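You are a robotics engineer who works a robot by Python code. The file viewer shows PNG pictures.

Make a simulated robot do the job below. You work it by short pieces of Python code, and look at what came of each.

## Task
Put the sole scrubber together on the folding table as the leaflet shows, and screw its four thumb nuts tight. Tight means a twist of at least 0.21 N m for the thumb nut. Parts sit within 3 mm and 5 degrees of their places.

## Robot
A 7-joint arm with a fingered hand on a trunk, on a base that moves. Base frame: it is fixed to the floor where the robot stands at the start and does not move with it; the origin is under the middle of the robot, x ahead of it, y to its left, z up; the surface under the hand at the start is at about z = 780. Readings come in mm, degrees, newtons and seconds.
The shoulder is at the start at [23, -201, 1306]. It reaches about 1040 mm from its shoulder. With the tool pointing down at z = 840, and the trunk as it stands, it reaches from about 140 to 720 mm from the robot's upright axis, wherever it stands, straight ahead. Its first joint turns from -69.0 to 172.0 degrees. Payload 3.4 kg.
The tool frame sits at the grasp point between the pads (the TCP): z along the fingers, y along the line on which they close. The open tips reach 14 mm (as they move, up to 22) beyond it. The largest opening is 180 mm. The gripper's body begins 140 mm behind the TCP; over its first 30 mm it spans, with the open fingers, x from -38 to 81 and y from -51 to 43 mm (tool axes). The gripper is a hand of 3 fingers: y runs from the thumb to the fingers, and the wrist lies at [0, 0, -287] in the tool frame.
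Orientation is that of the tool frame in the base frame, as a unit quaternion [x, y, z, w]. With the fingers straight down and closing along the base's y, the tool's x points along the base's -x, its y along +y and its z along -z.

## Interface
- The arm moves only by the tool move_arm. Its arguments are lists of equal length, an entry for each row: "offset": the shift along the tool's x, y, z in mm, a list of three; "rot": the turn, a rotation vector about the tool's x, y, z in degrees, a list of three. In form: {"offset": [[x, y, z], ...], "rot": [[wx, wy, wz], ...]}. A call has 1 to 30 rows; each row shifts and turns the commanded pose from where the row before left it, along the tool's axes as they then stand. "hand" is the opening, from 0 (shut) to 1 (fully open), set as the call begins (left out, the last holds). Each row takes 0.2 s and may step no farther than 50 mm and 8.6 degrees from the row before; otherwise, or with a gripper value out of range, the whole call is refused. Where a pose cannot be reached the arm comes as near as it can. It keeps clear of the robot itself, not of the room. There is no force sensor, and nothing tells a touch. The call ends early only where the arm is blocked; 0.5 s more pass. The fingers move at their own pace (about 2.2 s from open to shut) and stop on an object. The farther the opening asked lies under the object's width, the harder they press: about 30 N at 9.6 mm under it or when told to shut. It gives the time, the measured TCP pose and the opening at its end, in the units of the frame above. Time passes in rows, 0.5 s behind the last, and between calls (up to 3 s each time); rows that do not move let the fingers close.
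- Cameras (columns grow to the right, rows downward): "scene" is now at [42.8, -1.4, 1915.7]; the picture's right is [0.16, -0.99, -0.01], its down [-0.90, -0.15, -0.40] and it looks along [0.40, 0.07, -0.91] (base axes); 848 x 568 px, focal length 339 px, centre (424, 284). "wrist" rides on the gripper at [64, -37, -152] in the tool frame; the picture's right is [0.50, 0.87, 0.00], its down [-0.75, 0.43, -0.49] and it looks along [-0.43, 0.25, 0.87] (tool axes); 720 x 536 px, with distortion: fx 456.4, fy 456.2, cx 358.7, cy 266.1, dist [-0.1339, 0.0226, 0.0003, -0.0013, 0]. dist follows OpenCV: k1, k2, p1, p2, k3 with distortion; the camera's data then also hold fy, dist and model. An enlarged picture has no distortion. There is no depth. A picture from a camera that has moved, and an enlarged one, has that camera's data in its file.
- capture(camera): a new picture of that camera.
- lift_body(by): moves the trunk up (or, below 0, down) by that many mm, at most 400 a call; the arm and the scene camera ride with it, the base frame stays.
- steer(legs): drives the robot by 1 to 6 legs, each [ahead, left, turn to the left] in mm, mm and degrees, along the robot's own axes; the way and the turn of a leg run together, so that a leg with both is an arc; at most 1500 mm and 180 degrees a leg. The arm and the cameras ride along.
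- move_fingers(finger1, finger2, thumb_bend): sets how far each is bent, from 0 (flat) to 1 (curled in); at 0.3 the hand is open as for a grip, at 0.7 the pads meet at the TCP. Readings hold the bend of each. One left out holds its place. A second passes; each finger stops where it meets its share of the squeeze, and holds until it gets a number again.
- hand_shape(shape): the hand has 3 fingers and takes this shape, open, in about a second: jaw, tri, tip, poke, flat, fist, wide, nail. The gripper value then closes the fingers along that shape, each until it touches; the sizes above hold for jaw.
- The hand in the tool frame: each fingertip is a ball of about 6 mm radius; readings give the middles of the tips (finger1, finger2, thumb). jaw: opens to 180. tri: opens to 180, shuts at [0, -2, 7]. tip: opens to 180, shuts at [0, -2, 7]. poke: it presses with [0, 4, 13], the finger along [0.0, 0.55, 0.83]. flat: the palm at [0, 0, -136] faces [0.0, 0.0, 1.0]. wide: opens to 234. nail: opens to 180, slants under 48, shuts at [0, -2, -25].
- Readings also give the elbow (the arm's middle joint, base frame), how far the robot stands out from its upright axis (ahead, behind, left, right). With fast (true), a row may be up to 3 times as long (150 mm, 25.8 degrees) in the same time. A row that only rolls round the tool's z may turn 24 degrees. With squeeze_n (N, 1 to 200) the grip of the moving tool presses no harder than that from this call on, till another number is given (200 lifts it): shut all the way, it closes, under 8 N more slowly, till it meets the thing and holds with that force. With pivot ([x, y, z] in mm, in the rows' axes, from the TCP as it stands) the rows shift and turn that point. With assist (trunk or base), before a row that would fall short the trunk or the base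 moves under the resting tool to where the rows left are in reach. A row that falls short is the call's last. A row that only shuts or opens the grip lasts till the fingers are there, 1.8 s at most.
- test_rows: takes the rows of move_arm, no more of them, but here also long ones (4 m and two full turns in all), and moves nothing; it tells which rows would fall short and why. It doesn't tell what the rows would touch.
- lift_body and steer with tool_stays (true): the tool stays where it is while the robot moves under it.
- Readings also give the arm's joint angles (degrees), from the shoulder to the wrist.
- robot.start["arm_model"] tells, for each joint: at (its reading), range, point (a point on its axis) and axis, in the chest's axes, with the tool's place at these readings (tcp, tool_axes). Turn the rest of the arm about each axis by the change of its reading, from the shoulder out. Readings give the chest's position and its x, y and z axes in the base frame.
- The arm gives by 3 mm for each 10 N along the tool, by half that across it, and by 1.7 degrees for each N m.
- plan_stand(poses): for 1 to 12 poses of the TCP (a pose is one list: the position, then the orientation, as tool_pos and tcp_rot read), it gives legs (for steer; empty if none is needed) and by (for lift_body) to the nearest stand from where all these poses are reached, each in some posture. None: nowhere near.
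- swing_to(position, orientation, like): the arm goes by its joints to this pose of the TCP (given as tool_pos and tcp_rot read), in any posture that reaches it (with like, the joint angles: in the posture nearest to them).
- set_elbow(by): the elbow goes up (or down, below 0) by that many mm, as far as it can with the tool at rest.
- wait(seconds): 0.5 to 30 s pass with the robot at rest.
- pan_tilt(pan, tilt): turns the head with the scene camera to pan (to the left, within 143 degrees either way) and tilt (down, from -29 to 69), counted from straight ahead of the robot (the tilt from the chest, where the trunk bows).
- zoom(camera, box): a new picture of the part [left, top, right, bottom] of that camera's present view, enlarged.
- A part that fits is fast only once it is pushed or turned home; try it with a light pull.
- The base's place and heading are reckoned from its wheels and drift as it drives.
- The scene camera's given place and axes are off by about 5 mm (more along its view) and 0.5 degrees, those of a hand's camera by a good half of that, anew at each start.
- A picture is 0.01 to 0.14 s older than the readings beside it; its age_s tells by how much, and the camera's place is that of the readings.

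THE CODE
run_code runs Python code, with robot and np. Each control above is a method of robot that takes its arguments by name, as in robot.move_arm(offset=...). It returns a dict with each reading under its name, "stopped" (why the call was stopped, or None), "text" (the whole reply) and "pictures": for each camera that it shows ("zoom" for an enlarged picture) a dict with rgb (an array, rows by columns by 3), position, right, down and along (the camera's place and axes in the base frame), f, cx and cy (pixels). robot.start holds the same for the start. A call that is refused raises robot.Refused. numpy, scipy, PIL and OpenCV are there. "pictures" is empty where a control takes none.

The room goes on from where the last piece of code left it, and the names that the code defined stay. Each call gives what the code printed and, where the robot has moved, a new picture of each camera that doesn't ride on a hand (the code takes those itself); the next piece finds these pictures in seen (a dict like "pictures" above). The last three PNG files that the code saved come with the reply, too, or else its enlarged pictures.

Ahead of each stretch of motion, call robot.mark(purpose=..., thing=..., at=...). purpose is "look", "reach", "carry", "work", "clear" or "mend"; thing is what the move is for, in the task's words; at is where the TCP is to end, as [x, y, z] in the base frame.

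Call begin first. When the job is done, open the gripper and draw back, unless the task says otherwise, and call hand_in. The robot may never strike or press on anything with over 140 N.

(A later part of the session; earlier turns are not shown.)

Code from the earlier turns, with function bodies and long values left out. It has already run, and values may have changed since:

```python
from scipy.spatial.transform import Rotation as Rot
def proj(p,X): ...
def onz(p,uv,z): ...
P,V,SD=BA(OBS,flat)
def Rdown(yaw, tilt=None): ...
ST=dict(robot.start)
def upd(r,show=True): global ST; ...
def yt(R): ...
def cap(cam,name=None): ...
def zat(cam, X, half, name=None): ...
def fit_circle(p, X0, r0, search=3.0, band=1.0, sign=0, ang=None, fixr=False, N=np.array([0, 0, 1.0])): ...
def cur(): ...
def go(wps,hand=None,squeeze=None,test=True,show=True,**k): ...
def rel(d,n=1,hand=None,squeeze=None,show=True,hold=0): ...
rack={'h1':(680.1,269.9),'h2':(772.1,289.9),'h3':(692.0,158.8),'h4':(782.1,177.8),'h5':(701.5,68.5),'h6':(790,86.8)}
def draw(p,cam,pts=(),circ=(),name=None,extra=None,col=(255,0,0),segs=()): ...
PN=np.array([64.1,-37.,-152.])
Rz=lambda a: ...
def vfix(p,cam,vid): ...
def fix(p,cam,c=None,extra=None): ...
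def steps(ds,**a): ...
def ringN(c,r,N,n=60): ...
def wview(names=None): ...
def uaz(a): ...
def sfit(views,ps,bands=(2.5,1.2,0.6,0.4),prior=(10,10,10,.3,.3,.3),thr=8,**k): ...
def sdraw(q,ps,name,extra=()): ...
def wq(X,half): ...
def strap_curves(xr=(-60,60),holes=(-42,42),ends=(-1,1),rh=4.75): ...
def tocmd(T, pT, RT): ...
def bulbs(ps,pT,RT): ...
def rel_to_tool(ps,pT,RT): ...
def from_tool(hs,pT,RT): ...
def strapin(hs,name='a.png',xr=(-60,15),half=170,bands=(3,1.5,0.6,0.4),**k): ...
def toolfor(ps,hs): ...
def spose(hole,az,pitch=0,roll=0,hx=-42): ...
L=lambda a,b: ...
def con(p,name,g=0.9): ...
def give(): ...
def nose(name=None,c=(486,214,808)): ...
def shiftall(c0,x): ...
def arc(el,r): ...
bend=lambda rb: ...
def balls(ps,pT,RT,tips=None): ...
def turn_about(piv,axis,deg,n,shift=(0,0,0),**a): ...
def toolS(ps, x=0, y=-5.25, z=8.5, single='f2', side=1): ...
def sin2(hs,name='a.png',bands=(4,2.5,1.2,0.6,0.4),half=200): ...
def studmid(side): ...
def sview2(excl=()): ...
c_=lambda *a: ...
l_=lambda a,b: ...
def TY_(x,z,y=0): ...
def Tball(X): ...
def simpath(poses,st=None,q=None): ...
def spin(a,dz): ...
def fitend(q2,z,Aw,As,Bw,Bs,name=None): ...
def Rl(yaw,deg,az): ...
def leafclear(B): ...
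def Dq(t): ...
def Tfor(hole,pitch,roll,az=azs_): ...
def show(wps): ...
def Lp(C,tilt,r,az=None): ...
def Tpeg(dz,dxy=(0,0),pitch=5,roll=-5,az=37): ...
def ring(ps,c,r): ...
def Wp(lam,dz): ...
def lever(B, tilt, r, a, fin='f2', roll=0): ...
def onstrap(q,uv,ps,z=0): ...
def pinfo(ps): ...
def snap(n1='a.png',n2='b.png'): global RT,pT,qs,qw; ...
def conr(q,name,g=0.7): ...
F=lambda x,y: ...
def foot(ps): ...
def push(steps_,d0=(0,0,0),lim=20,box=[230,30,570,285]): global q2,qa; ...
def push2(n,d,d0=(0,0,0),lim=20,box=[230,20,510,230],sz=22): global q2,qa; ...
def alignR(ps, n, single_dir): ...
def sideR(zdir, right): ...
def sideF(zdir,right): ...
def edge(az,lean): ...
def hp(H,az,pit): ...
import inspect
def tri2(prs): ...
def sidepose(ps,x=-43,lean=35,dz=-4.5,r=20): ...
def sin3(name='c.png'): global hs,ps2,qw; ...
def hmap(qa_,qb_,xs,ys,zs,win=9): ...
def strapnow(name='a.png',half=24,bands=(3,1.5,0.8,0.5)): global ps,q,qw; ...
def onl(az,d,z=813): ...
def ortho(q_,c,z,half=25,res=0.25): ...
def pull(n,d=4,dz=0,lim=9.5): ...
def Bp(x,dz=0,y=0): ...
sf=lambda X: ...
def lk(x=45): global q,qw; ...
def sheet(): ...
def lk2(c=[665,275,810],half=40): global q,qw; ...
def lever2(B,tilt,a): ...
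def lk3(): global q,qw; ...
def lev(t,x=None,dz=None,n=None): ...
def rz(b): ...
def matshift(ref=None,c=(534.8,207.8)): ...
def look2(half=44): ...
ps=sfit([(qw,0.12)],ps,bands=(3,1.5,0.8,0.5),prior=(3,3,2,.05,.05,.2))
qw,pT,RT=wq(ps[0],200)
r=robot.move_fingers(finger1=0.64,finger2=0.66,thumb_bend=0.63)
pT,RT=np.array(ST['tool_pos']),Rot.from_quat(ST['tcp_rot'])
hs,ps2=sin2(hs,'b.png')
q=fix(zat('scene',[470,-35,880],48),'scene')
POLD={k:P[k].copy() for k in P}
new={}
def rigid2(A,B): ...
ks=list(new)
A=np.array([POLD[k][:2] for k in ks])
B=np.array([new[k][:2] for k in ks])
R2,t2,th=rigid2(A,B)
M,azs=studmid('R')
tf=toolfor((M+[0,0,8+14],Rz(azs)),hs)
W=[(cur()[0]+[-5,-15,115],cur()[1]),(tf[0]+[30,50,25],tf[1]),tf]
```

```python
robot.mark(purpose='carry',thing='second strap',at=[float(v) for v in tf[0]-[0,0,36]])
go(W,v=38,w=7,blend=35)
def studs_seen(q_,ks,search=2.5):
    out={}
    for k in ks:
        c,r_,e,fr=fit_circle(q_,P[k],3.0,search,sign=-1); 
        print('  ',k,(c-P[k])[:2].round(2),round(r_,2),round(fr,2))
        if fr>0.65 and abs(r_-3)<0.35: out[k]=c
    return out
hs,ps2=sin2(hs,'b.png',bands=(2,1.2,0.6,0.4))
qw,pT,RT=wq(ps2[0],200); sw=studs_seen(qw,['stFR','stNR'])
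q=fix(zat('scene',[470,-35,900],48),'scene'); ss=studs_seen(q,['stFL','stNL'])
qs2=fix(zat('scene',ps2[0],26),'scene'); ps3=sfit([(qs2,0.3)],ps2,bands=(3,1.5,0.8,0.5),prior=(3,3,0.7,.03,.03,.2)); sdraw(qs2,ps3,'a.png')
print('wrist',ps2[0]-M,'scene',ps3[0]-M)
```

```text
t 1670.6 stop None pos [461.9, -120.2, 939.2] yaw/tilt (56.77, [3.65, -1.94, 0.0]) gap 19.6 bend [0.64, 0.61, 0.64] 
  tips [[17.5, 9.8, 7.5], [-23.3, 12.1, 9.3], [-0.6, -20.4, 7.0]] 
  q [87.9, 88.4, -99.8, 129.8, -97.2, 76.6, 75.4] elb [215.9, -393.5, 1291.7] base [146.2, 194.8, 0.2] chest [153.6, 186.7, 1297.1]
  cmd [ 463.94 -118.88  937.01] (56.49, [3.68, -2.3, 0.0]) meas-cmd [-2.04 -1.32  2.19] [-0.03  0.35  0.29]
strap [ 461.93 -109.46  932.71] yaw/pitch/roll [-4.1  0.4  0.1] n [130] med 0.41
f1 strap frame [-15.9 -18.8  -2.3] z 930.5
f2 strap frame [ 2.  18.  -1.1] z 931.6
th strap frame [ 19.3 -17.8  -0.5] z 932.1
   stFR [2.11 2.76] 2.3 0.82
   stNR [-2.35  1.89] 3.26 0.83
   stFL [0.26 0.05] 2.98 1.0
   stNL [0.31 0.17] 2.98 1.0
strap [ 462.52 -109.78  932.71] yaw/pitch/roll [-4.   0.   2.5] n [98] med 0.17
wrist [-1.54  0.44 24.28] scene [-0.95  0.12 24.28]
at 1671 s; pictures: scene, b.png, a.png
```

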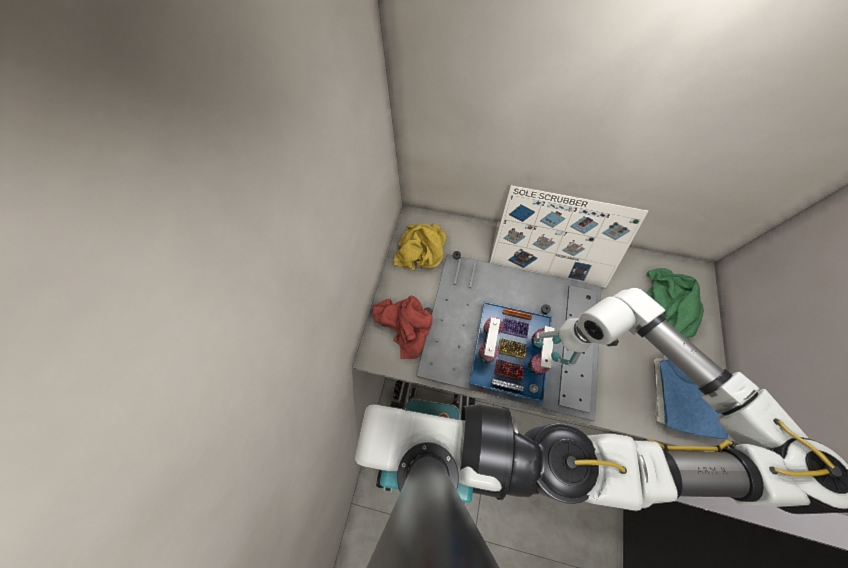

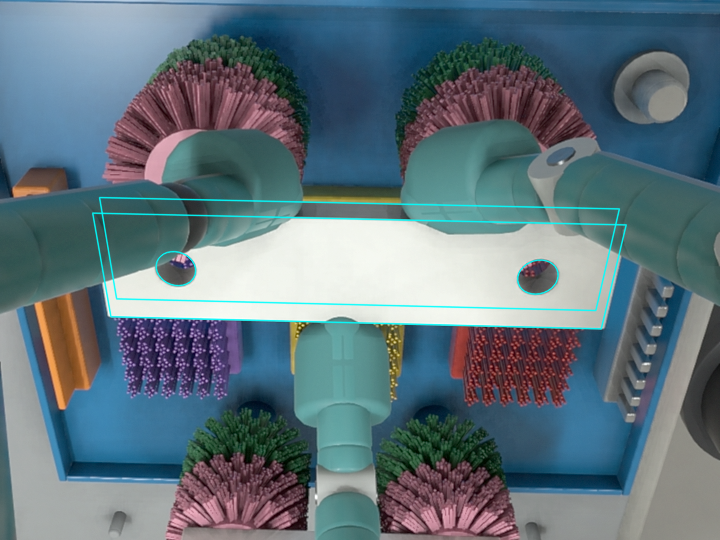

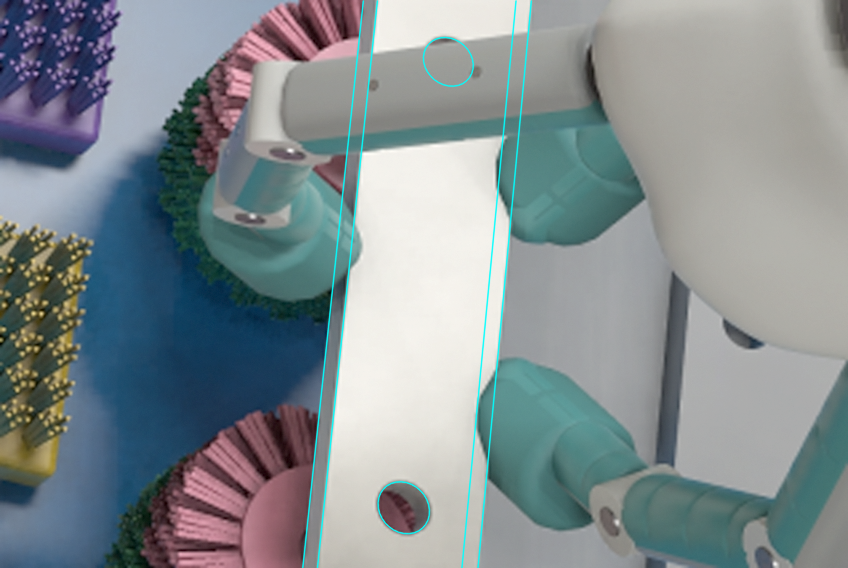

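```python
steps([[0.6,0,-6],[0.6,0,-5.5],[0,0,-2.5]])
def chk():
    global hs,ps2,ps3
    hs,ps2=sin2(hs,'b.png',bands=(2,1.2,0.6,0.4))
    q=fix(zat('scene',[470,-35,900],48),'scene'); ss=studs_seen(q,['stFL','stNL']); o=np.mean([ss[k]-P[k] for k in ss],0) if ss else 0
    qs2=fix(zat('scene',ps2[0],26),'scene'); ps3=sfit([(qs2,0.3)],ps2,bands=(3,1.5,0.8,0.5),prior=(3,3,0.7,.03,.03,.2)); sdraw(qs2,ps3,'a.png')
    print('wrist',ps2[0]-M,'scene',ps3[0]-M-o)
chk()
```

```text
t 1671.7 stop None pos [465.0, -117.3, 925.0] yaw/tilt (56.62, [3.61, -2.35, 0.0]) gap 19.5 bend [0.64, 0.61, 0.64] 
  tips [[17.5, 9.8, 7.5], [-23.3, 12.1, 9.3], [-0.6, -20.4, 7.0]] 
  q [86.3, 87.9, -100.6, 129.3, -99.0, 74.5, 75.8] elb [220.7, -390.0, 1289.3] base [146.3, 194.8, 0.2] chest [153.6, 186.8, 1297.1]
  cmd [ 465.14 -118.88  923.01] (56.49, [3.68, -2.3, 0.0]) meas-cmd [-0.14  1.58  1.99] [-0.07 -0.06  0.12]
strap [ 463.88 -108.07  918.89] yaw/pitch/roll [-4.   0.   0.4] n [129] med 0.42
f1 strap frame [-15.9 -18.8  -2.3] z 916.5
f2 strap frame [ 2.  18.  -1.1] z 917.9
th strap frame [ 19.2 -17.8  -0.4] z 918.4
   stFL [0.18 0.  ] 3.0 1.0
   stNL [0.23 0.13] 2.99 1.0
strap [ 463.84 -108.41  918.89] yaw/pitch/roll [-4.  -0.2  2.6] n [101] med 0.16
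wrist [ 0.41  1.83 10.47] scene [ 0.17  1.42 10.47]
at 1672 s; pictures: scene, b.png, a.png
```

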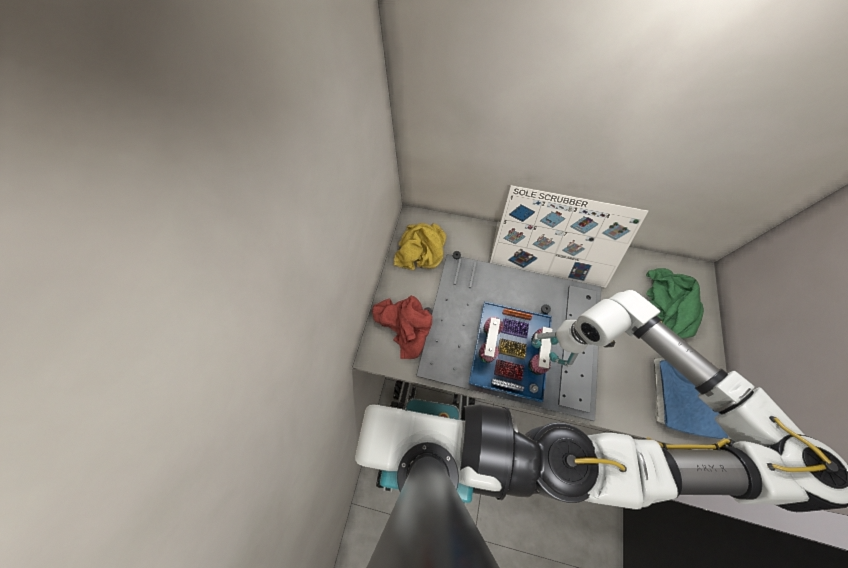

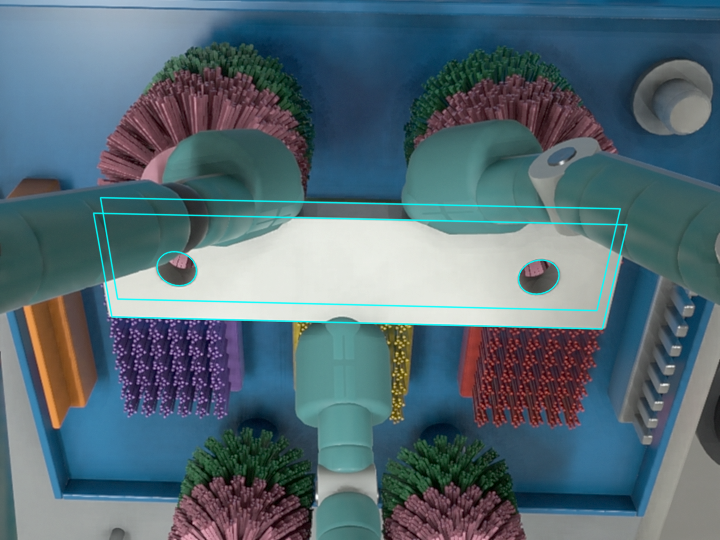

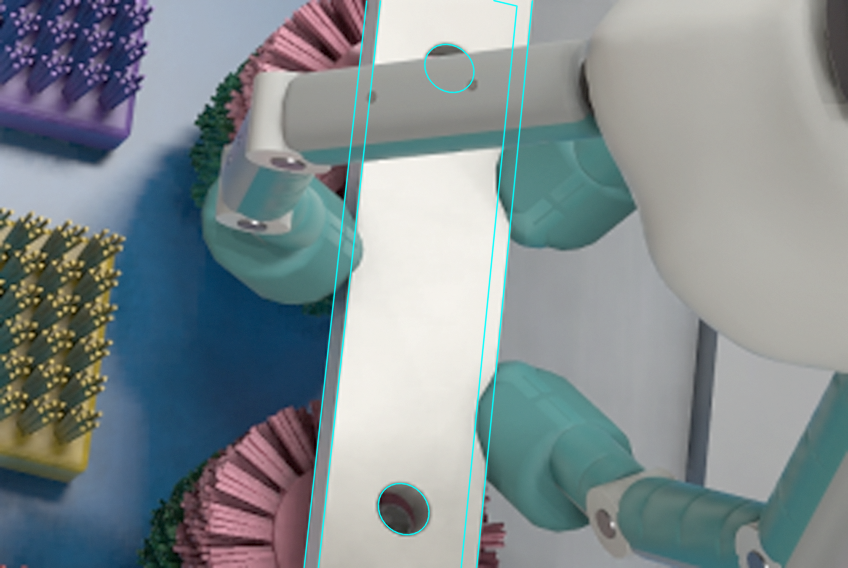

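```python
steps([[-0.2,-1.5,0],[0,0,-3],[0,0,-4],[0,0,-4]])
h0=hs; chk(); print('in-hand change',hs[0]-h0[0],np.degrees((hs[1]*h0[1].inv()).as_rotvec()))
if np.degrees((hs[1]*h0[1].inv()).magnitude())<1.5 and np.linalg.norm(hs[0]-h0[0])<1.2:
    dz=895.0-ps2[0][2]; steps([[0,0,dz*0.4],[0,0,dz*0.4],[0,0,dz*0.2]]); chk()
```

```text
t 1673.0 stop None pos [464.9, -120.1, 914.1] yaw/tilt (56.77, [3.82, -2.24, 0.0]) gap 18.9 bend [0.64, 0.61, 0.64] 
  tips [[17.5, 9.8, 7.5], [-23.3, 12.1, 9.3], [0.0, -19.3, 7.3]] 
  q [85.1, 87.7, -101.3, 128.6, -100.1, 72.9, 75.5] elb [220.5, -393.7, 1290.0] base [146.3, 194.8, 0.2] chest [153.7, 186.9, 1297.1]
  cmd [ 464.94 -120.38  912.01] (56.49, [3.68, -2.3, 0.0]) meas-cmd [-0.04  0.28  2.09] [0.13 0.05 0.28]
strap [ 463.36 -110.08  906.85] yaw/pitch/roll [-4.2 -0.2  0.3] n [126] med 0.41
f1 strap frame [-15.7 -19.1  -2.2] z 904.5
f2 strap frame [ 2.1 17.7 -1.1] z 905.8
th strap frame [ 18.2 -17.9  -0.9] z 906.0
   stFL [0.18 0.06] 2.98 1.0
   stNL [0.26 0.11] 3.03 1.0
strap [ 464.29 -111.13  906.88] yaw/pitch/roll [-4.  -0.6  2.3] n [105] med 0.18
wrist [-0.11 -0.18 -1.58] scene [ 0.6  -1.32 -1.55]
in-hand change [-0.16  0.24  0.01] [ 0.28 -0.06  0.22]
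t 1673.9 stop None pos [464.5, -120.5, 900.9] yaw/tilt (56.77, [3.82, -2.24, 0.0]) gap 18.6 bend [0.64, 0.61, 0.64] 
  tips [[15.8, 10.2, 6.9], [-25.6, 12.2, 9.2], [0.0, -19.3, 7.3]] 
  q [83.8, 87.3, -102.0, 128.0, -101.3, 71.4, 75.6] elb [223.1, -390.0, 1284.6] base [146.3, 194.8, 0.2] chest [153.6, 187.1, 1297.1]
  cmd [ 464.94 -120.38  900.16] (56.49, [3.68, -2.3, 0.0]) meas-cmd [-0.44 -0.12  0.74] [0.13 0.05 0.28]
strap [ 462.81 -108.54  896.12] yaw/pitch/roll [-4.1 -0.2  0.4] n [113] med 0.45
f1 strap frame [-15.3 -17.7  -1.4] z 894.5
f2 strap frame [ 3.  19.5 -0.8] z 895.4
th strap frame [ 18.1 -18.2  -0.7] z 895.3
   stFL [ 0.1  -0.08] 2.98 1.0
   stNL [0.2  0.07] 2.98 1.0
strap [ 463.72 -110.87  896.17] yaw/pitch/roll [-3.8 -1.6  2.5] n [91] med 0.17
wrist [ -0.66   1.36 -12.31] scene [  0.1   -0.96 -12.26]
at 1674 s; pictures: scene, b.png, a.png
```

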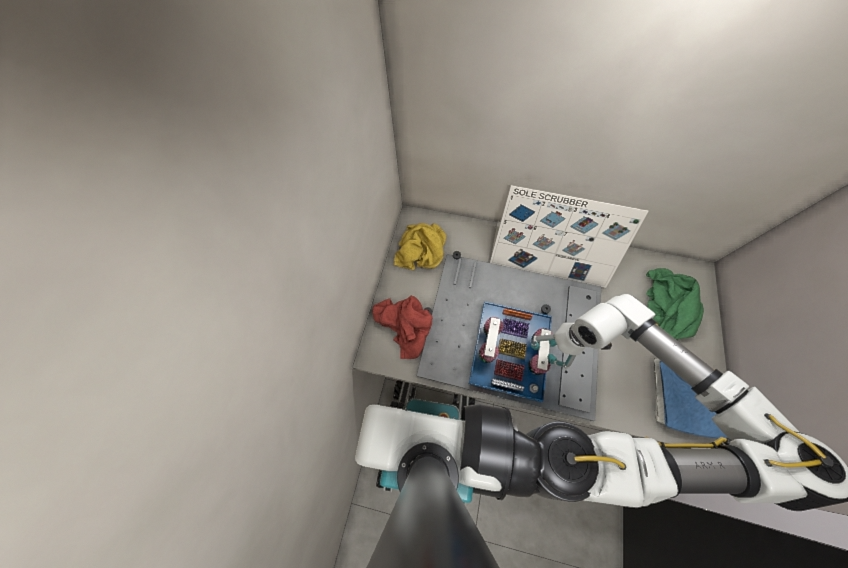

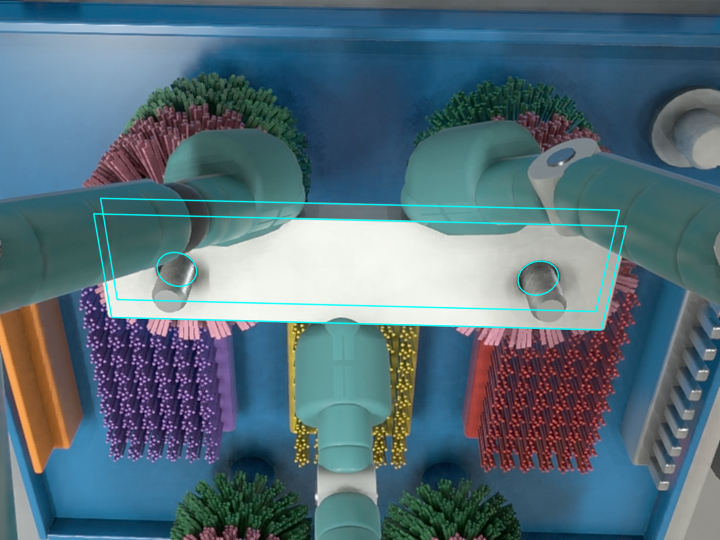

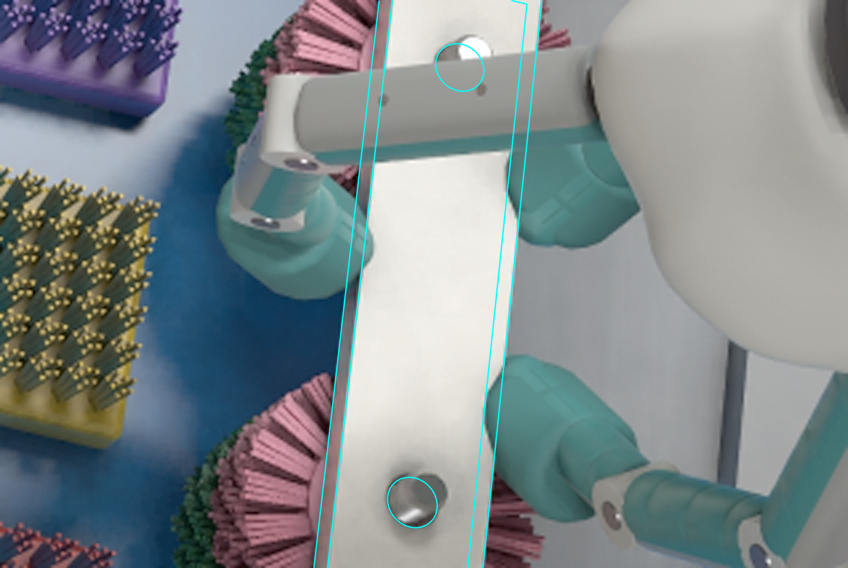

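```python
q=fix(zat('scene',[620,-140,810],16),'scene'); con(q,'c.png',0.6)
rel([0,0,-1.5],1,show=False)
robot.mark(purpose='clear',thing='second strap',at=[465,-120,950])
r=robot.move_fingers(finger1=0.57,finger2=0.56,thumb_bend=0.57); upd(r,False); print(ST['bend'])
robot.mark(purpose='reach',thing='thumb nut',at=[620,-140,815])
go([(cur()[0]+[0,0,45],cur()[1]),(np.array([580,-135,935.]),Rdown(75)),(np.array([620,-140,880.]),Rdown(85))],v=32,w=7,blend=25)
qw,pT,RT=wq([620,-140,805],90); con(qw,'b.png',0.6)
q=fix(zat('scene',[470,-35,900],48),'scene'); con(q,'a.png',0.8)
```

```text
[0.53, 0.57, 0.54]
t 1678.3 stop None pos [619.5, -138.9, 880.9] yaw/tilt (84.97, [0.01, 0.16, 0.0]) gap 50.0 bend [0.56, 0.56, 0.56] 
  tips [[31.1, 19.1, 7.4], [-33.4, 19.5, 8.0], [0.2, -36.4, 7.7]] 
  q [83.2, 67.1, -99.7, 98.9, -95.9, 74.2, 38.2] elb [351.8, -347.3, 1274.9] base [146.3, 194.8, 0.2] chest [154.3, 186.5, 1301.5]
  cmd [ 620. -140.  880.] (85.0, [0.0, 0.0, 0.0]) meas-cmd [-0.5  1.1  0.9] [ 0.01  0.16 -0.03]
at 1678 s; pictures: scene, c.png, b.png, a.png
```

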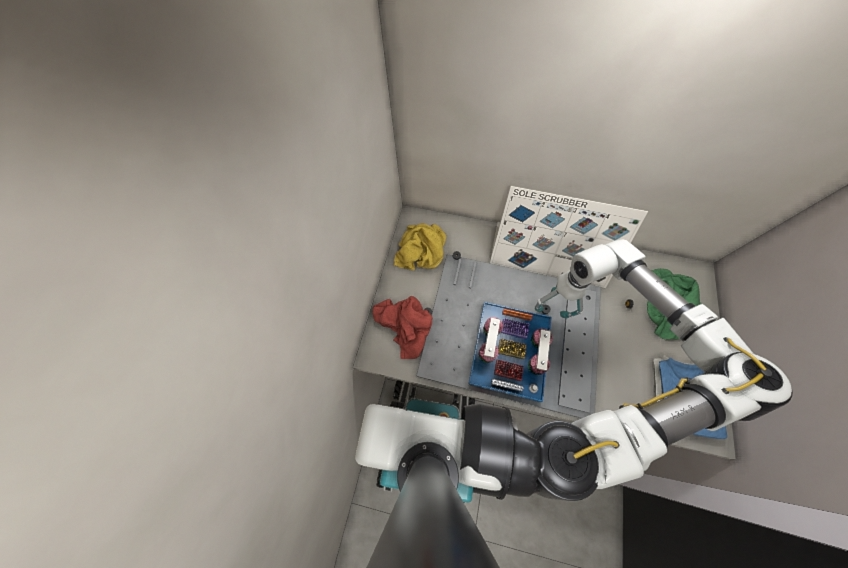

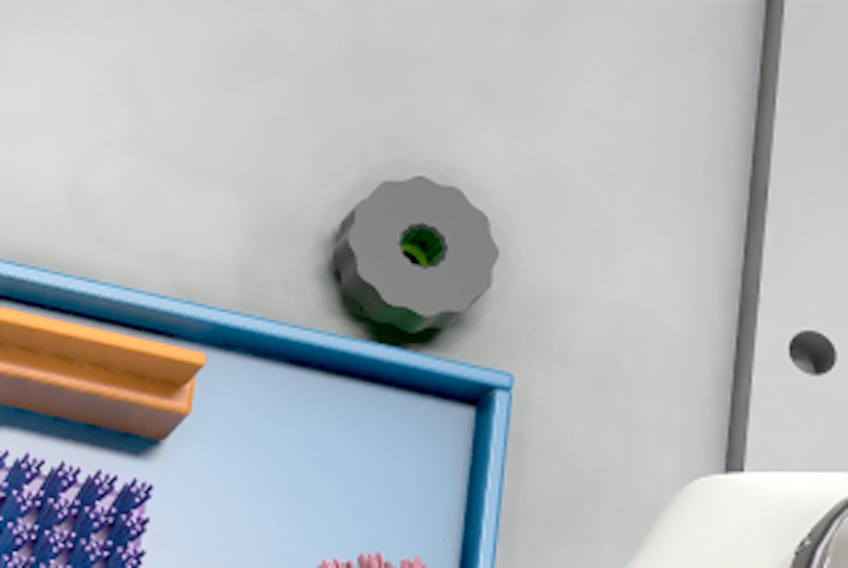

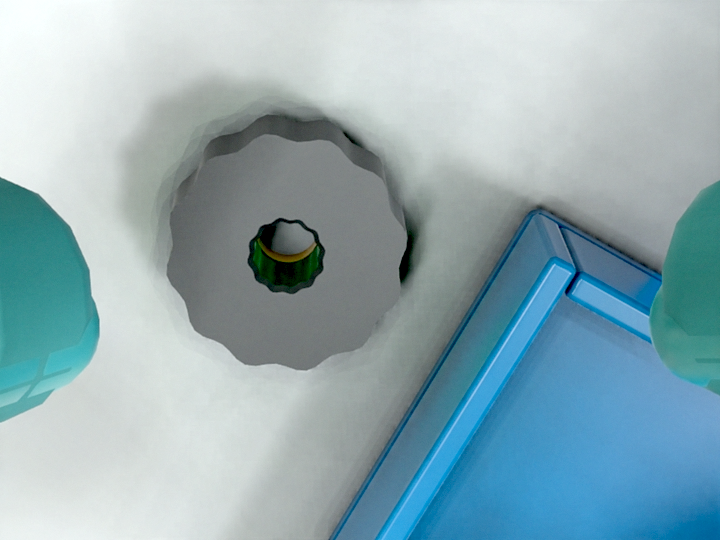

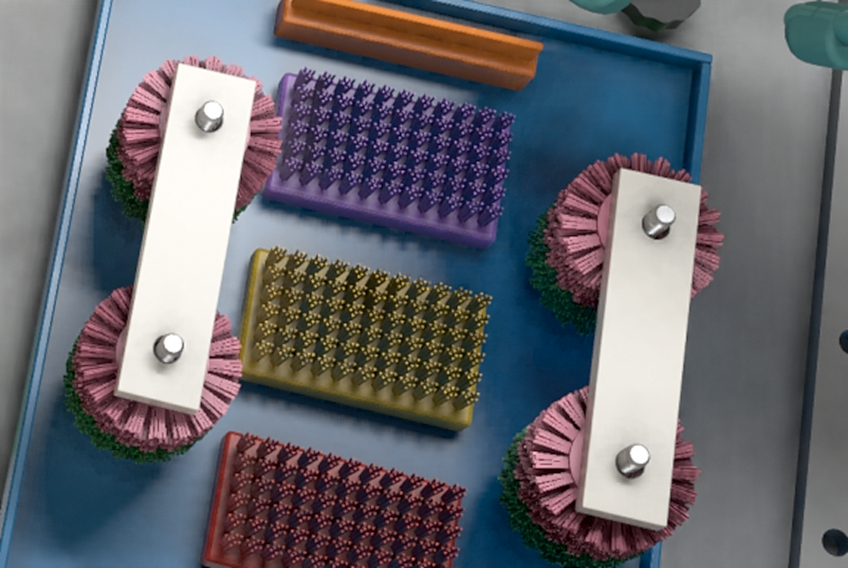

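```python
q=fix(zat('scene',[622,-138,810],14),'scene'); con(q,'a.png',0.6)
for z in (805,808,811,814): 
    c=onz(qw,(287,255),z); print(z,c.round(1),proj(q,c).round(0),'R',np.linalg.norm(onz(qw,(408,240),z)-onz(qw,(166,268),z)).round(1)/2,'hole',np.linalg.norm(onz(qw,(325,255),z)-onz(qw,(248,258),z)).round(1)/2)
q3=fix(zat('scene',[692,-417,790],10),'scene'); con(q3,'b.png',0.6)
print(onz(qw,(572,270),815.5),onz(qw,(390,535),815.5))
```

```text
805 [ 629.8 -138.6  805. ] [420. 258.] R 16.1 hole 5.1
808 [ 630.1 -139.5  808. ] [429. 253.] R 15.9 hole 5.05
811 [ 630.5 -140.3  811. ] [437. 247.] R 15.7 hole 4.95
814 [ 630.8 -141.2  814. ] [446. 242.] R 15.45 hole 4.9
[ 597.33 -154.86  815.5 ] [ 602.21 -111.77  815.5 ]
at 1678 s; pictures: a.png, b.png
```

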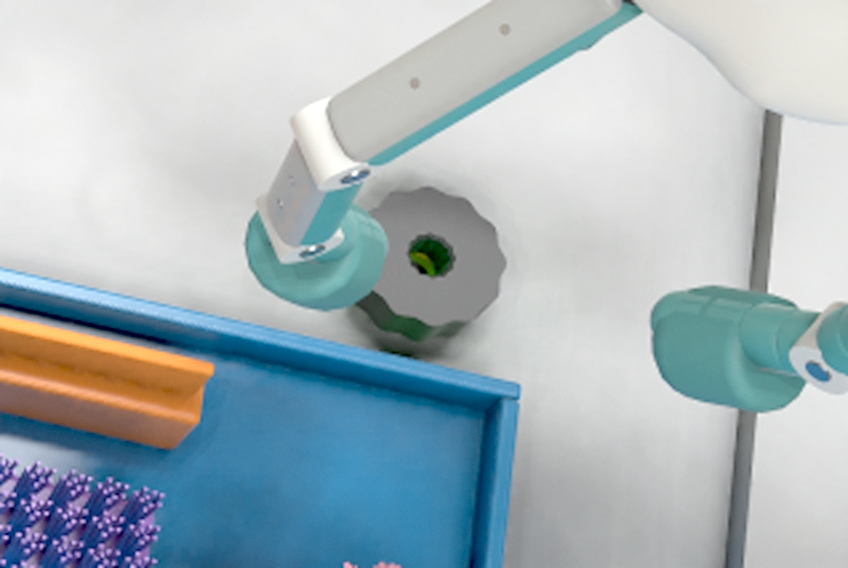

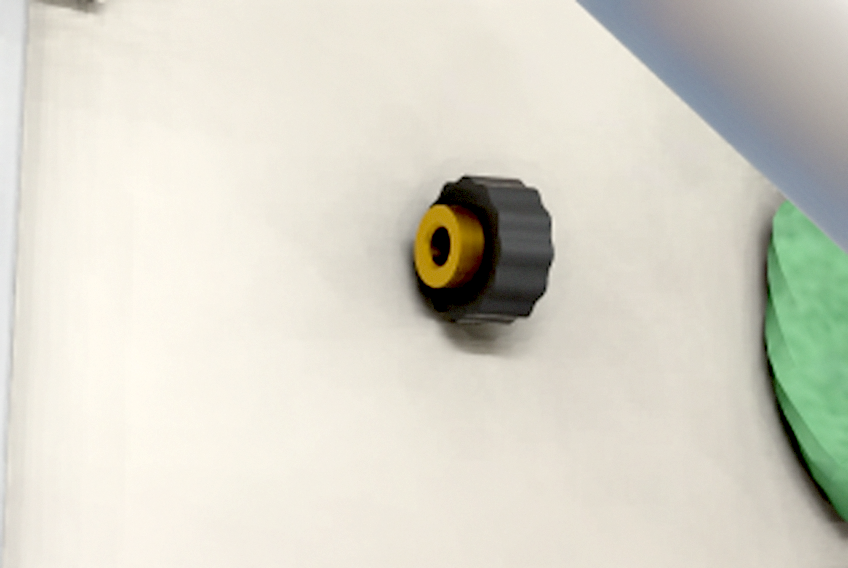

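```python
import time as _t; t0=_t.time()
def nutpos(q_,g,search=3,name=None):
    c,r_,e,fr=fit_circle(q_,g,5.0,search,band=0.8,sign=0)
    if name: 
        qq=dict(q_); qq['rgb']=np.clip(255*(q_['rgb']/255.)**0.55,0,255).astype(np.uint8); draw(qq,None,segs=[ringN(c,r_,np.array([0,0,1.])),ringN(c,16,np.array([0,0,1.]))],name=name,col=(0,255,255))
    return c,r_,fr
p0=cur()[0]; tg=p0+[10.6,-0.7,-71.6]
go([(tg+[0,0,28],Rdown(79)),(tg+[0,0,14],Rdown(79))],v=20,hand=0.255,squeeze=15,blend=8,show=False)
qw,pT,RT=wq([630,-139.6,808.6],90); c,r_,fr=nutpos(qw,[630,-139.6,808.6],4,'a.png'); d=c-pT; print(c,r_,fr,'nut-tcp',d)
steps([[d[0],d[1],-5],[0,0,-6],[0,0,d[2]+11+0.7]],show=False); print(give())
rel([0,0,0],2,hand=0.08)
qw,pT,RT=wq([630,-139.6,808.6],90); c,r_,fr=nutpos(qw,pT*[1,1,0]+[0,0,808.6],3,'b.png'); IH=RT.inv().apply(c-pT); print(c,r_,fr,'in hand',IH,'wall',_t.time()-t0)
```

```text
[ 630.71 -140.8   808.6 ] 4.920518556938327 1.0 nut-tcp [  0.13  -2.14 -13.72]
[0.27 0.84 0.92]
t 1682.1 stop None pos [630.9, -142.0, 810.1] yaw/tilt (78.97, [-0.09, -0.07, -0.0]) gap 27.7 bend [0.64, 0.65, 0.64] 
  tips [[15.9, 10.3, 7.0], [-16.0, 10.1, 6.5], [-0.5, -17.7, 6.3]] 
  q [76.3, 63.0, -100.7, 91.9, -98.3, 66.9, 42.7] elb [368.6, -336.2, 1247.7] base [146.3, 194.8, 0.2] chest [154.4, 186.6, 1301.5]
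  cmd [ 630.73 -142.84  809.38] (79.0, [0.0, 0.0, 0.0]) meas-cmd [0.17 0.84 0.72] [-0.09 -0.07 -0.03]
[ 628.1 -141.4  808.6] 4.983621187869467 0.9861111111111112 in hand [ 0.97 -0.18  2.13] wall 9.971251487731934
at 1682 s; pictures: scene, a.png, b.png
```

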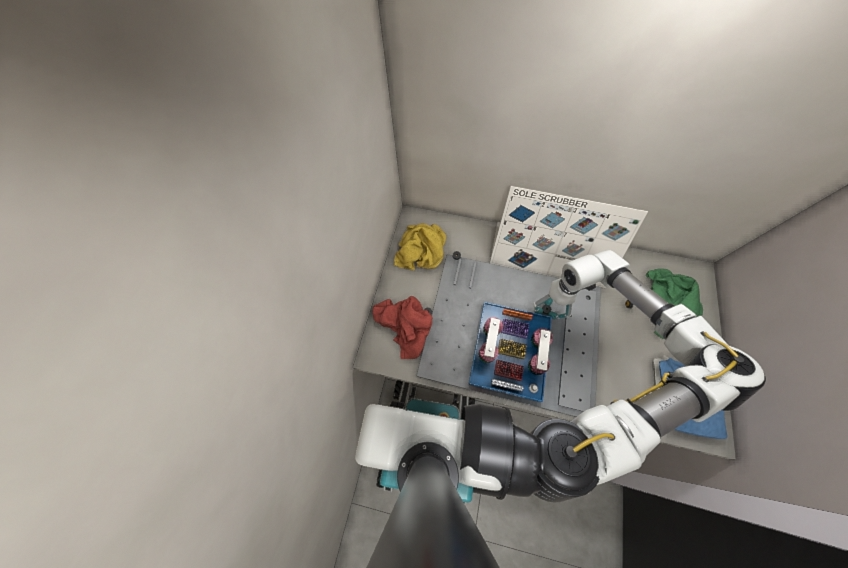

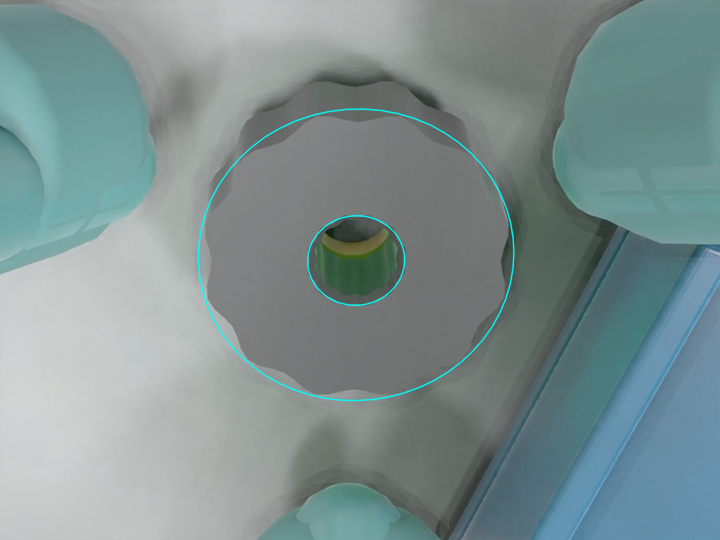

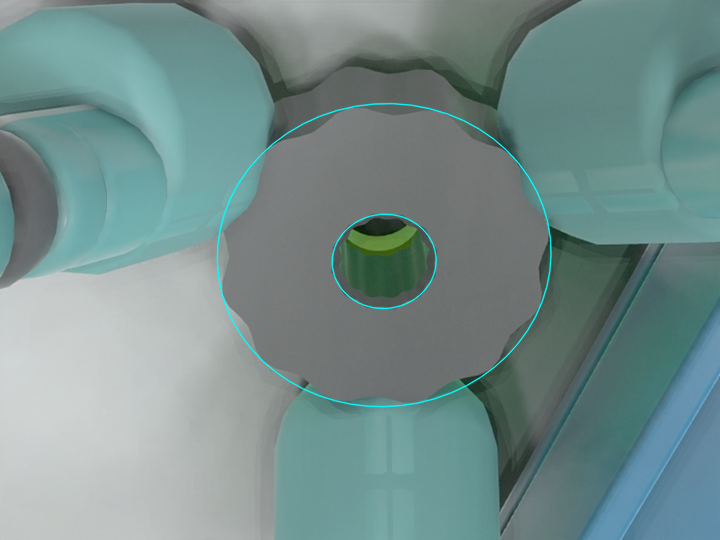

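```python
t0=_t.time(); NH=19.3
def nut_tool(S,yaw,gap): R_=Rdown(yaw); return (S+[0,0,gap+NH]-R_.apply(IH),R_)
S=P['stFR'].copy(); robot.mark(purpose='carry',thing='thumb nut',at=[float(v) for v in S+[0,0,21]])
p0=cur()[0]; H=nut_tool(S,282,5)
W=[(p0+[3,0,35],Rdown(79)),(np.array([610,-135,925.]),Rdown(150)),(np.array([540,-120,958.]),Rdown(230)),(H[0]+[0,0,12],Rdown(275)),H]
simpath(W)
go(W,v=30,w=8.2,blend=14)
def nutchk(S,name='a.png'):
    global IH
    pT,RT=np.array(ST['tool_pos']),Rot.from_quat(ST['tcp_rot'])
    qw,pT,RT=wq(pT+RT.apply(IH),90); cw,rw,fw=nutpos(qw,pT+RT.apply(IH),2,'b.png'); ih=RT.inv().apply(cw-pT)
    oth=[k for k in ['stFL','stNL','stFR','stNR'] if np.linalg.norm(P[k]-S)>20 and k not in DONE]
    o=[]
    for k in oth:
        c,r_,e,fr=fit_circle(fix(zat('scene',P[k],12),'scene'),P[k],3.0,2,sign=-1)
        if fr>0.8 and abs(r_-3)<0.2: o.append(c-P[k])
    o=np.mean(o,0) if o else np.zeros(3)
    qs=fix(zat('scene',cw,14),'scene'); cs,rs,fs=nutpos(qs,cw,3,name)
    print('ih',ih.round(2),round(rw,2),round(fw,2),'wrist-S',(cw-S).round(2),'scene-S',(cs-S-o).round(2),round(rs,2),round(fs,2),'reg',o.round(2),'give',give().round(1))
    return cw-S,(cs-S-o if fs>0.8 and abs(rs-4.9)<0.4 else None)
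DONE=[]
ow,os_=nutchk(S); print('wall',_t.time()-t0)
```

```text
[ 634. -143.  844.] (79.0, [0.0, 0.0, 0.0]) [  79.   65. -100.   93.  -96.   70.   41.] 0.0 {'right': (306, 'elbow'), 'left': (537, 'upper'), 'far': (234, 'wrist'), 'table': (181, 'hand')}
[ 610. -135.  925.] (150.0, [0.0, 0.0, 0.0]) [ 87.  70. -98. 102. -94.  78. -27.] 0.1 {'right': (289, 'elbow'), 'left': (540, 'wrist'), 'far': (238, 'cam'), 'table': (262, 'hand')}
[ 540. -120.  958.] (-130.0, [0.0, 0.0, 0.0]) [  90.   77.  -98.  117.  -94.   82. -100.] 0.1 {'right': (267, 'elbow'), 'left': (472, 'cam'), 'far': (320, 'wrist'), 'table': (295, 'hand')}
[ 506. -114.  947.] (-85.0, [0.0, 0.0, 0.0]) [  89.   80. -100.  122.  -96.   81. -142.] 0.0 {'right': (260, 'elbow'), 'left': (487, 'cam'), 'far': (352, 'wrist'), 'table': (284, 'hand')}
[ 506. -114.  935.] (-78.0, [0.0, 0.0, 0.0]) [  88.   79. -101.  122.  -97.   79. -149.] 0.0 {'right': (260, 'elbow'), 'left': (493, 'cam'), 'far': (352, 'wrist'), 'table': (272, 'hand')}
t 1688.2 stop None pos [505.9, -112.9, 937.4] yaw/tilt (-78.23, [0.0, 0.0, 0.0]) gap 28.5 bend [0.65, 0.65, 0.63] 
  tips [[17.5, 8.5, 7.0], [-16.0, 7.4, 6.0], [0.1, -20.5, 7.3]] 
  q [90.6, 78.6, -101.3, 122.8, -96.6, 80.5, -146.8] elb [278.9, -378.4, 1288.3] base [146.2, 194.8, 0.2] chest [155.5, 185.8, 1295.7]
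  cmd [ 505.76 -113.86  934.87] (-78.0, [0.0, 0.0, 0.0]) meas-cmd [0.14 0.96 2.53] [-0.    0.   -0.23]
ih [ 1.13 -1.65  2.14] 4.94 0.92 wrist-S [-1.76 -0.23 26.8 ] scene-S [-2.24  1.83 26.8 ] 4.99 0.9 reg [ 0.16 -0.19  0.  ] give [0.1 1.  2.5]
wall 15.449989795684814
at 1688 s; pictures: scene, b.png, a.png
```

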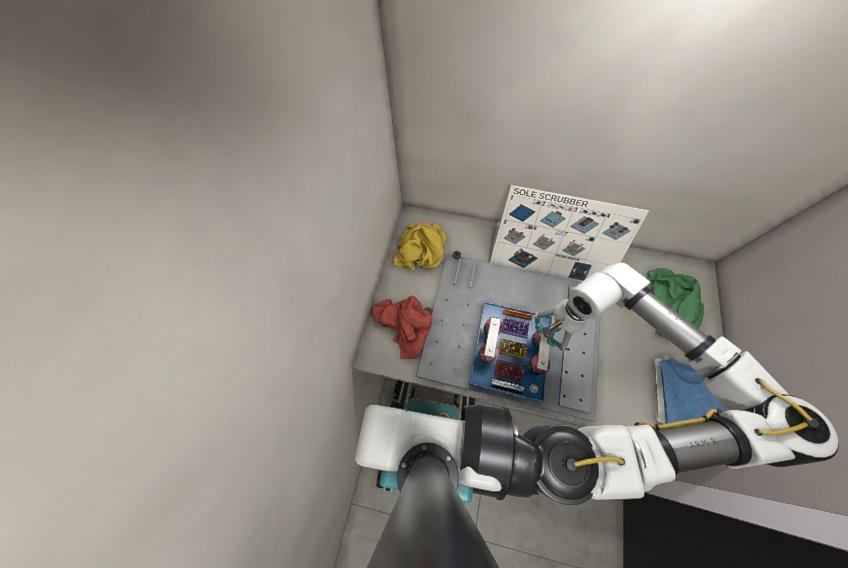

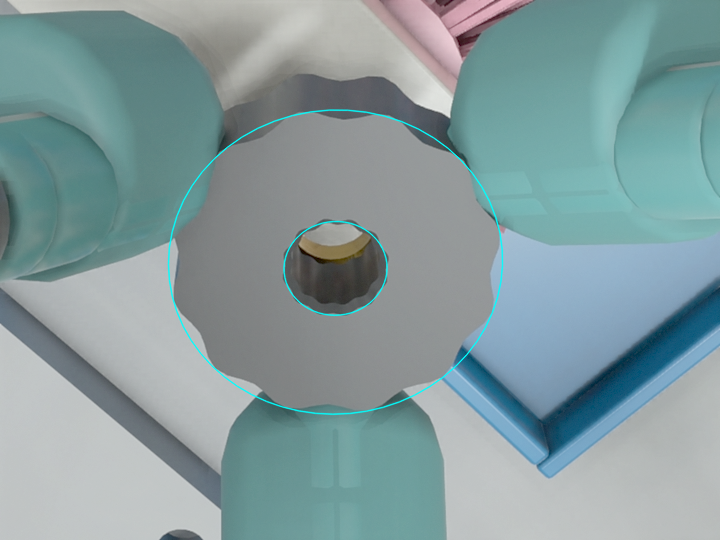

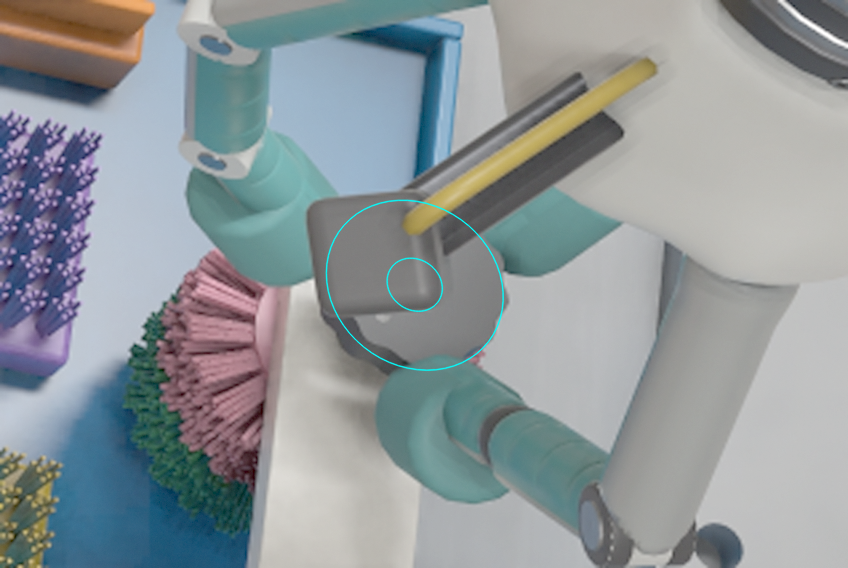

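```python
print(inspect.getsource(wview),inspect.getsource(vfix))
def nutoff(S,show=True):
    global IH
    pT,RT=np.array(ST['tool_pos']),Rot.from_quat(ST['tcp_rot'])
    names=list(rack)+[k for k in ('stFL','stFR','stNL','stNR') if np.linalg.norm(P[k]-S)>20 and k not in DONE]
    wv=wview(names); zw=zat('wrist',pT+RT.apply(IH),90); q0_=fix(zw,'wrist'); q1_=vfix(zw,'wrist',wv)
    pT=np.array(zw['position'])-RT.apply(PN); cw,rw,fw=nutpos(q0_,pT+RT.apply(IH),2.5); IH=RT.inv().apply(cw-pT)
    X=onz(q1_,proj(q0_,cw),cw[2]+(np.array(q1_['position'])-np.array(q0_['position']))[2])
    if show: print('IH',IH.round(2),round(rw,2),round(fw,2),'raw',(cw-S).round(2),'reg',(X-S).round(2),'give',give().round(1))
    return X-S
o=nutoff(S); con(cap('wrist'),'a.png',0.7)
```

```text
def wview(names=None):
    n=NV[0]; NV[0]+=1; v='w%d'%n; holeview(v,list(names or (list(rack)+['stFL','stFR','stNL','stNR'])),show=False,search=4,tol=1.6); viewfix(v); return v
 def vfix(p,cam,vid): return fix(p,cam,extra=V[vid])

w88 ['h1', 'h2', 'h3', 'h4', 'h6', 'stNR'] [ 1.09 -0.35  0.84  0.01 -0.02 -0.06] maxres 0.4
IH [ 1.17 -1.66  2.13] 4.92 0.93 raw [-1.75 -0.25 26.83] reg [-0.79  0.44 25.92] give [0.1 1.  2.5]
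at 1688 s; pictures: a.png
```

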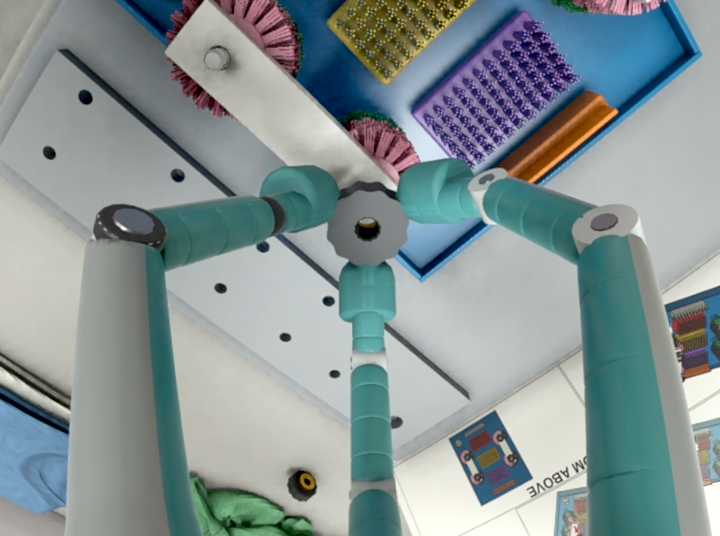

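```python
steps([[-o[0],-o[1],-2.5],[0,0,-2.3]],show=False); o=nutoff(S)
steps([[-o[0]*0.8,-o[1]*0.8,0],[0,0,-2],[0,0,-2]],show=False); o=nutoff(S)
steps([[0,0,-1.5],[0,0,-1.5]],show=False); o=nutoff(S)
qw,pT,RT=wq(S+[0,0,15],90); con(qw,'a.png',0.6)
```

```text
w89 ['h1', 'h2', 'h3', 'h4', 'h6', 'stNR'] [-0.47  1.03  0.84  0.05 -0.05  0.03] maxres 0.6
IH [ 0.75 -1.55  2.13] 4.97 0.97 raw [-2.1   0.35 21.59] reg [-1.36 -0.95 21.36] give [-1.   0.8  2.2]
w90 ['h1', 'h2', 'h3', 'h4', 'h6', 'stNR'] [-0.89  0.55  0.81 -0.03  0.01  0.06] maxres 0.6
IH [ 0.7  -1.24  2.13] 5.01 1.0 raw [-0.19  2.27 16.99] reg [-0.36  1.07 16.55] give [-0.4  1.9  2.1]
w91 ['h1', 'h2', 'h3', 'h4', 'h6', 'stNR'] [ 0.22  0.46 -0.75  0.04  0.02  0.  ] maxres 0.7
IH [ 1.09 -1.33  2.13] 5.01 1.0 raw [-0.91  0.13 12.53] reg [-0.69  0.11 13.41] give [-0.7 -0.6  1. ]
at 1691 s; pictures: scene, a.png
```

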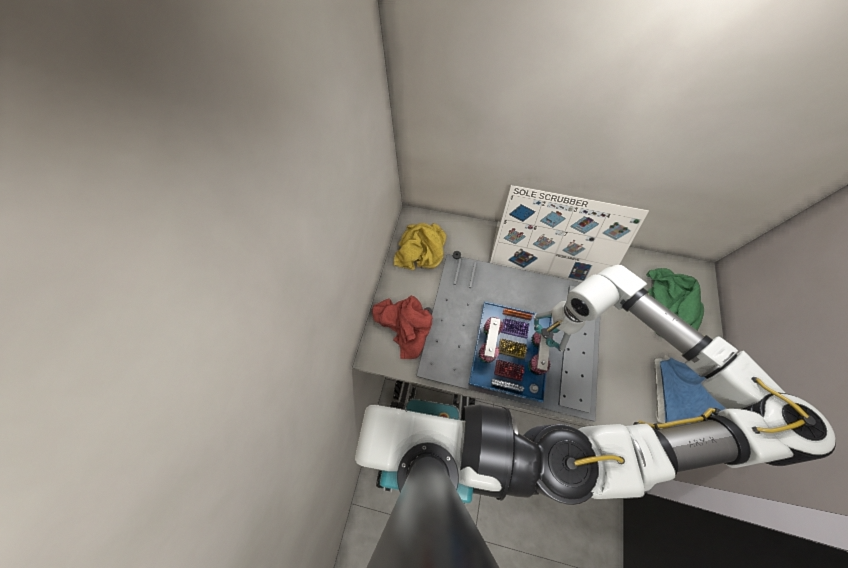

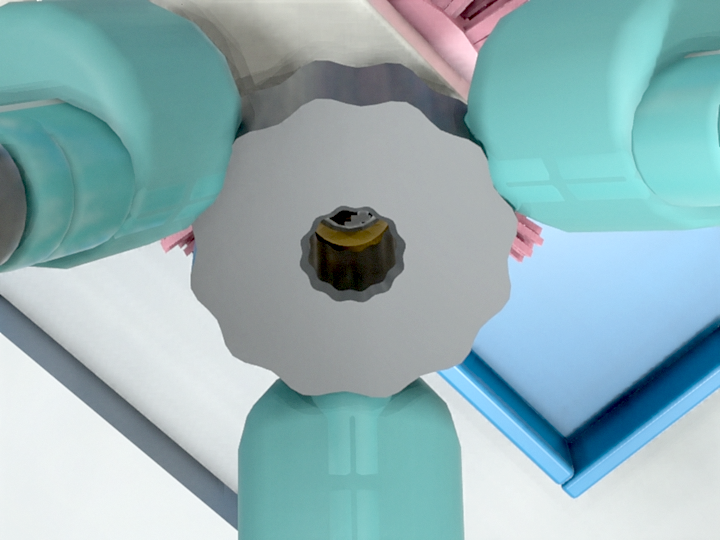

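```python
robot.mark(purpose='work',thing='thumb nut',at=[float(v) for v in S+[0,0,7]])
for k in range(4):
    steps([[0,0,-2.2]],show=False); o2=nutoff(S)
    if o[2]-o2[2]<1.0: o=o2; break
    o=o2
qw,pT,RT=wq(S+[0,0,10],90); con(qw,'a.png',0.6); print(cur()[0],ST['joint angles'],ST['fingertips'])
```

```text
w92 ['h1', 'h2', 'h3', 'h4', 'h6', 'stNR'] [-0.7   1.43  0.58  0.04 -0.06  0.04] maxres 0.4
IH [ 1.16 -1.73  2.13] 4.98 1.0 raw [-0.82  1.42 11.13] reg [-0.11 -0.18 11.32] give [-1.3  0.8  1.1]
w93 ['h1', 'h2', 'h3', 'h4', 'h6', 'stNR'] [-0.23  0.18  1.16 -0.03 -0.02 -0.  ] maxres 0.6
IH [ 0.78 -1.41  2.13] 4.93 0.94 raw [-0.63  0.51 10.13] reg [-0.33 -0.07  9.21] give [-0.8  1.   1.8]
w94 ['h1', 'h2', 'h3', 'h4', 'h6', 'stNR'] [-0.71  0.09  1.46 -0.04 -0.11  0.06] maxres 0.6
IH [ 0.36 -1.66  2.13] 4.9 0.92 raw [0.07 0.55 9.09] reg [ 0.21 -0.21  7.87] give [-0.  -0.3  2. ]
w95 ['h1', 'h2', 'h3', 'h4', 'h6', 'stNR'] [-0.49 -0.88  0.51 -0.05  0.05 -0.07] maxres 0.5
IH [ 0.46 -1.02  2.13] 4.92 0.9 raw [ 1.22 -0.52  8.13] reg [ 0.29 -0.44  7.26] give [-0.  -0.3  3.7]
[ 507.64 -113.54  914.27] [88.5, 78.0, -102.1, 121.8, -98.4, 78.3, -146.7] [[16.4, 7.8, 5.5], [-15.9, 8.3, 6.7], [0.1, -20.5, 7.3]]
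at 1694 s; pictures: scene, a.png
```

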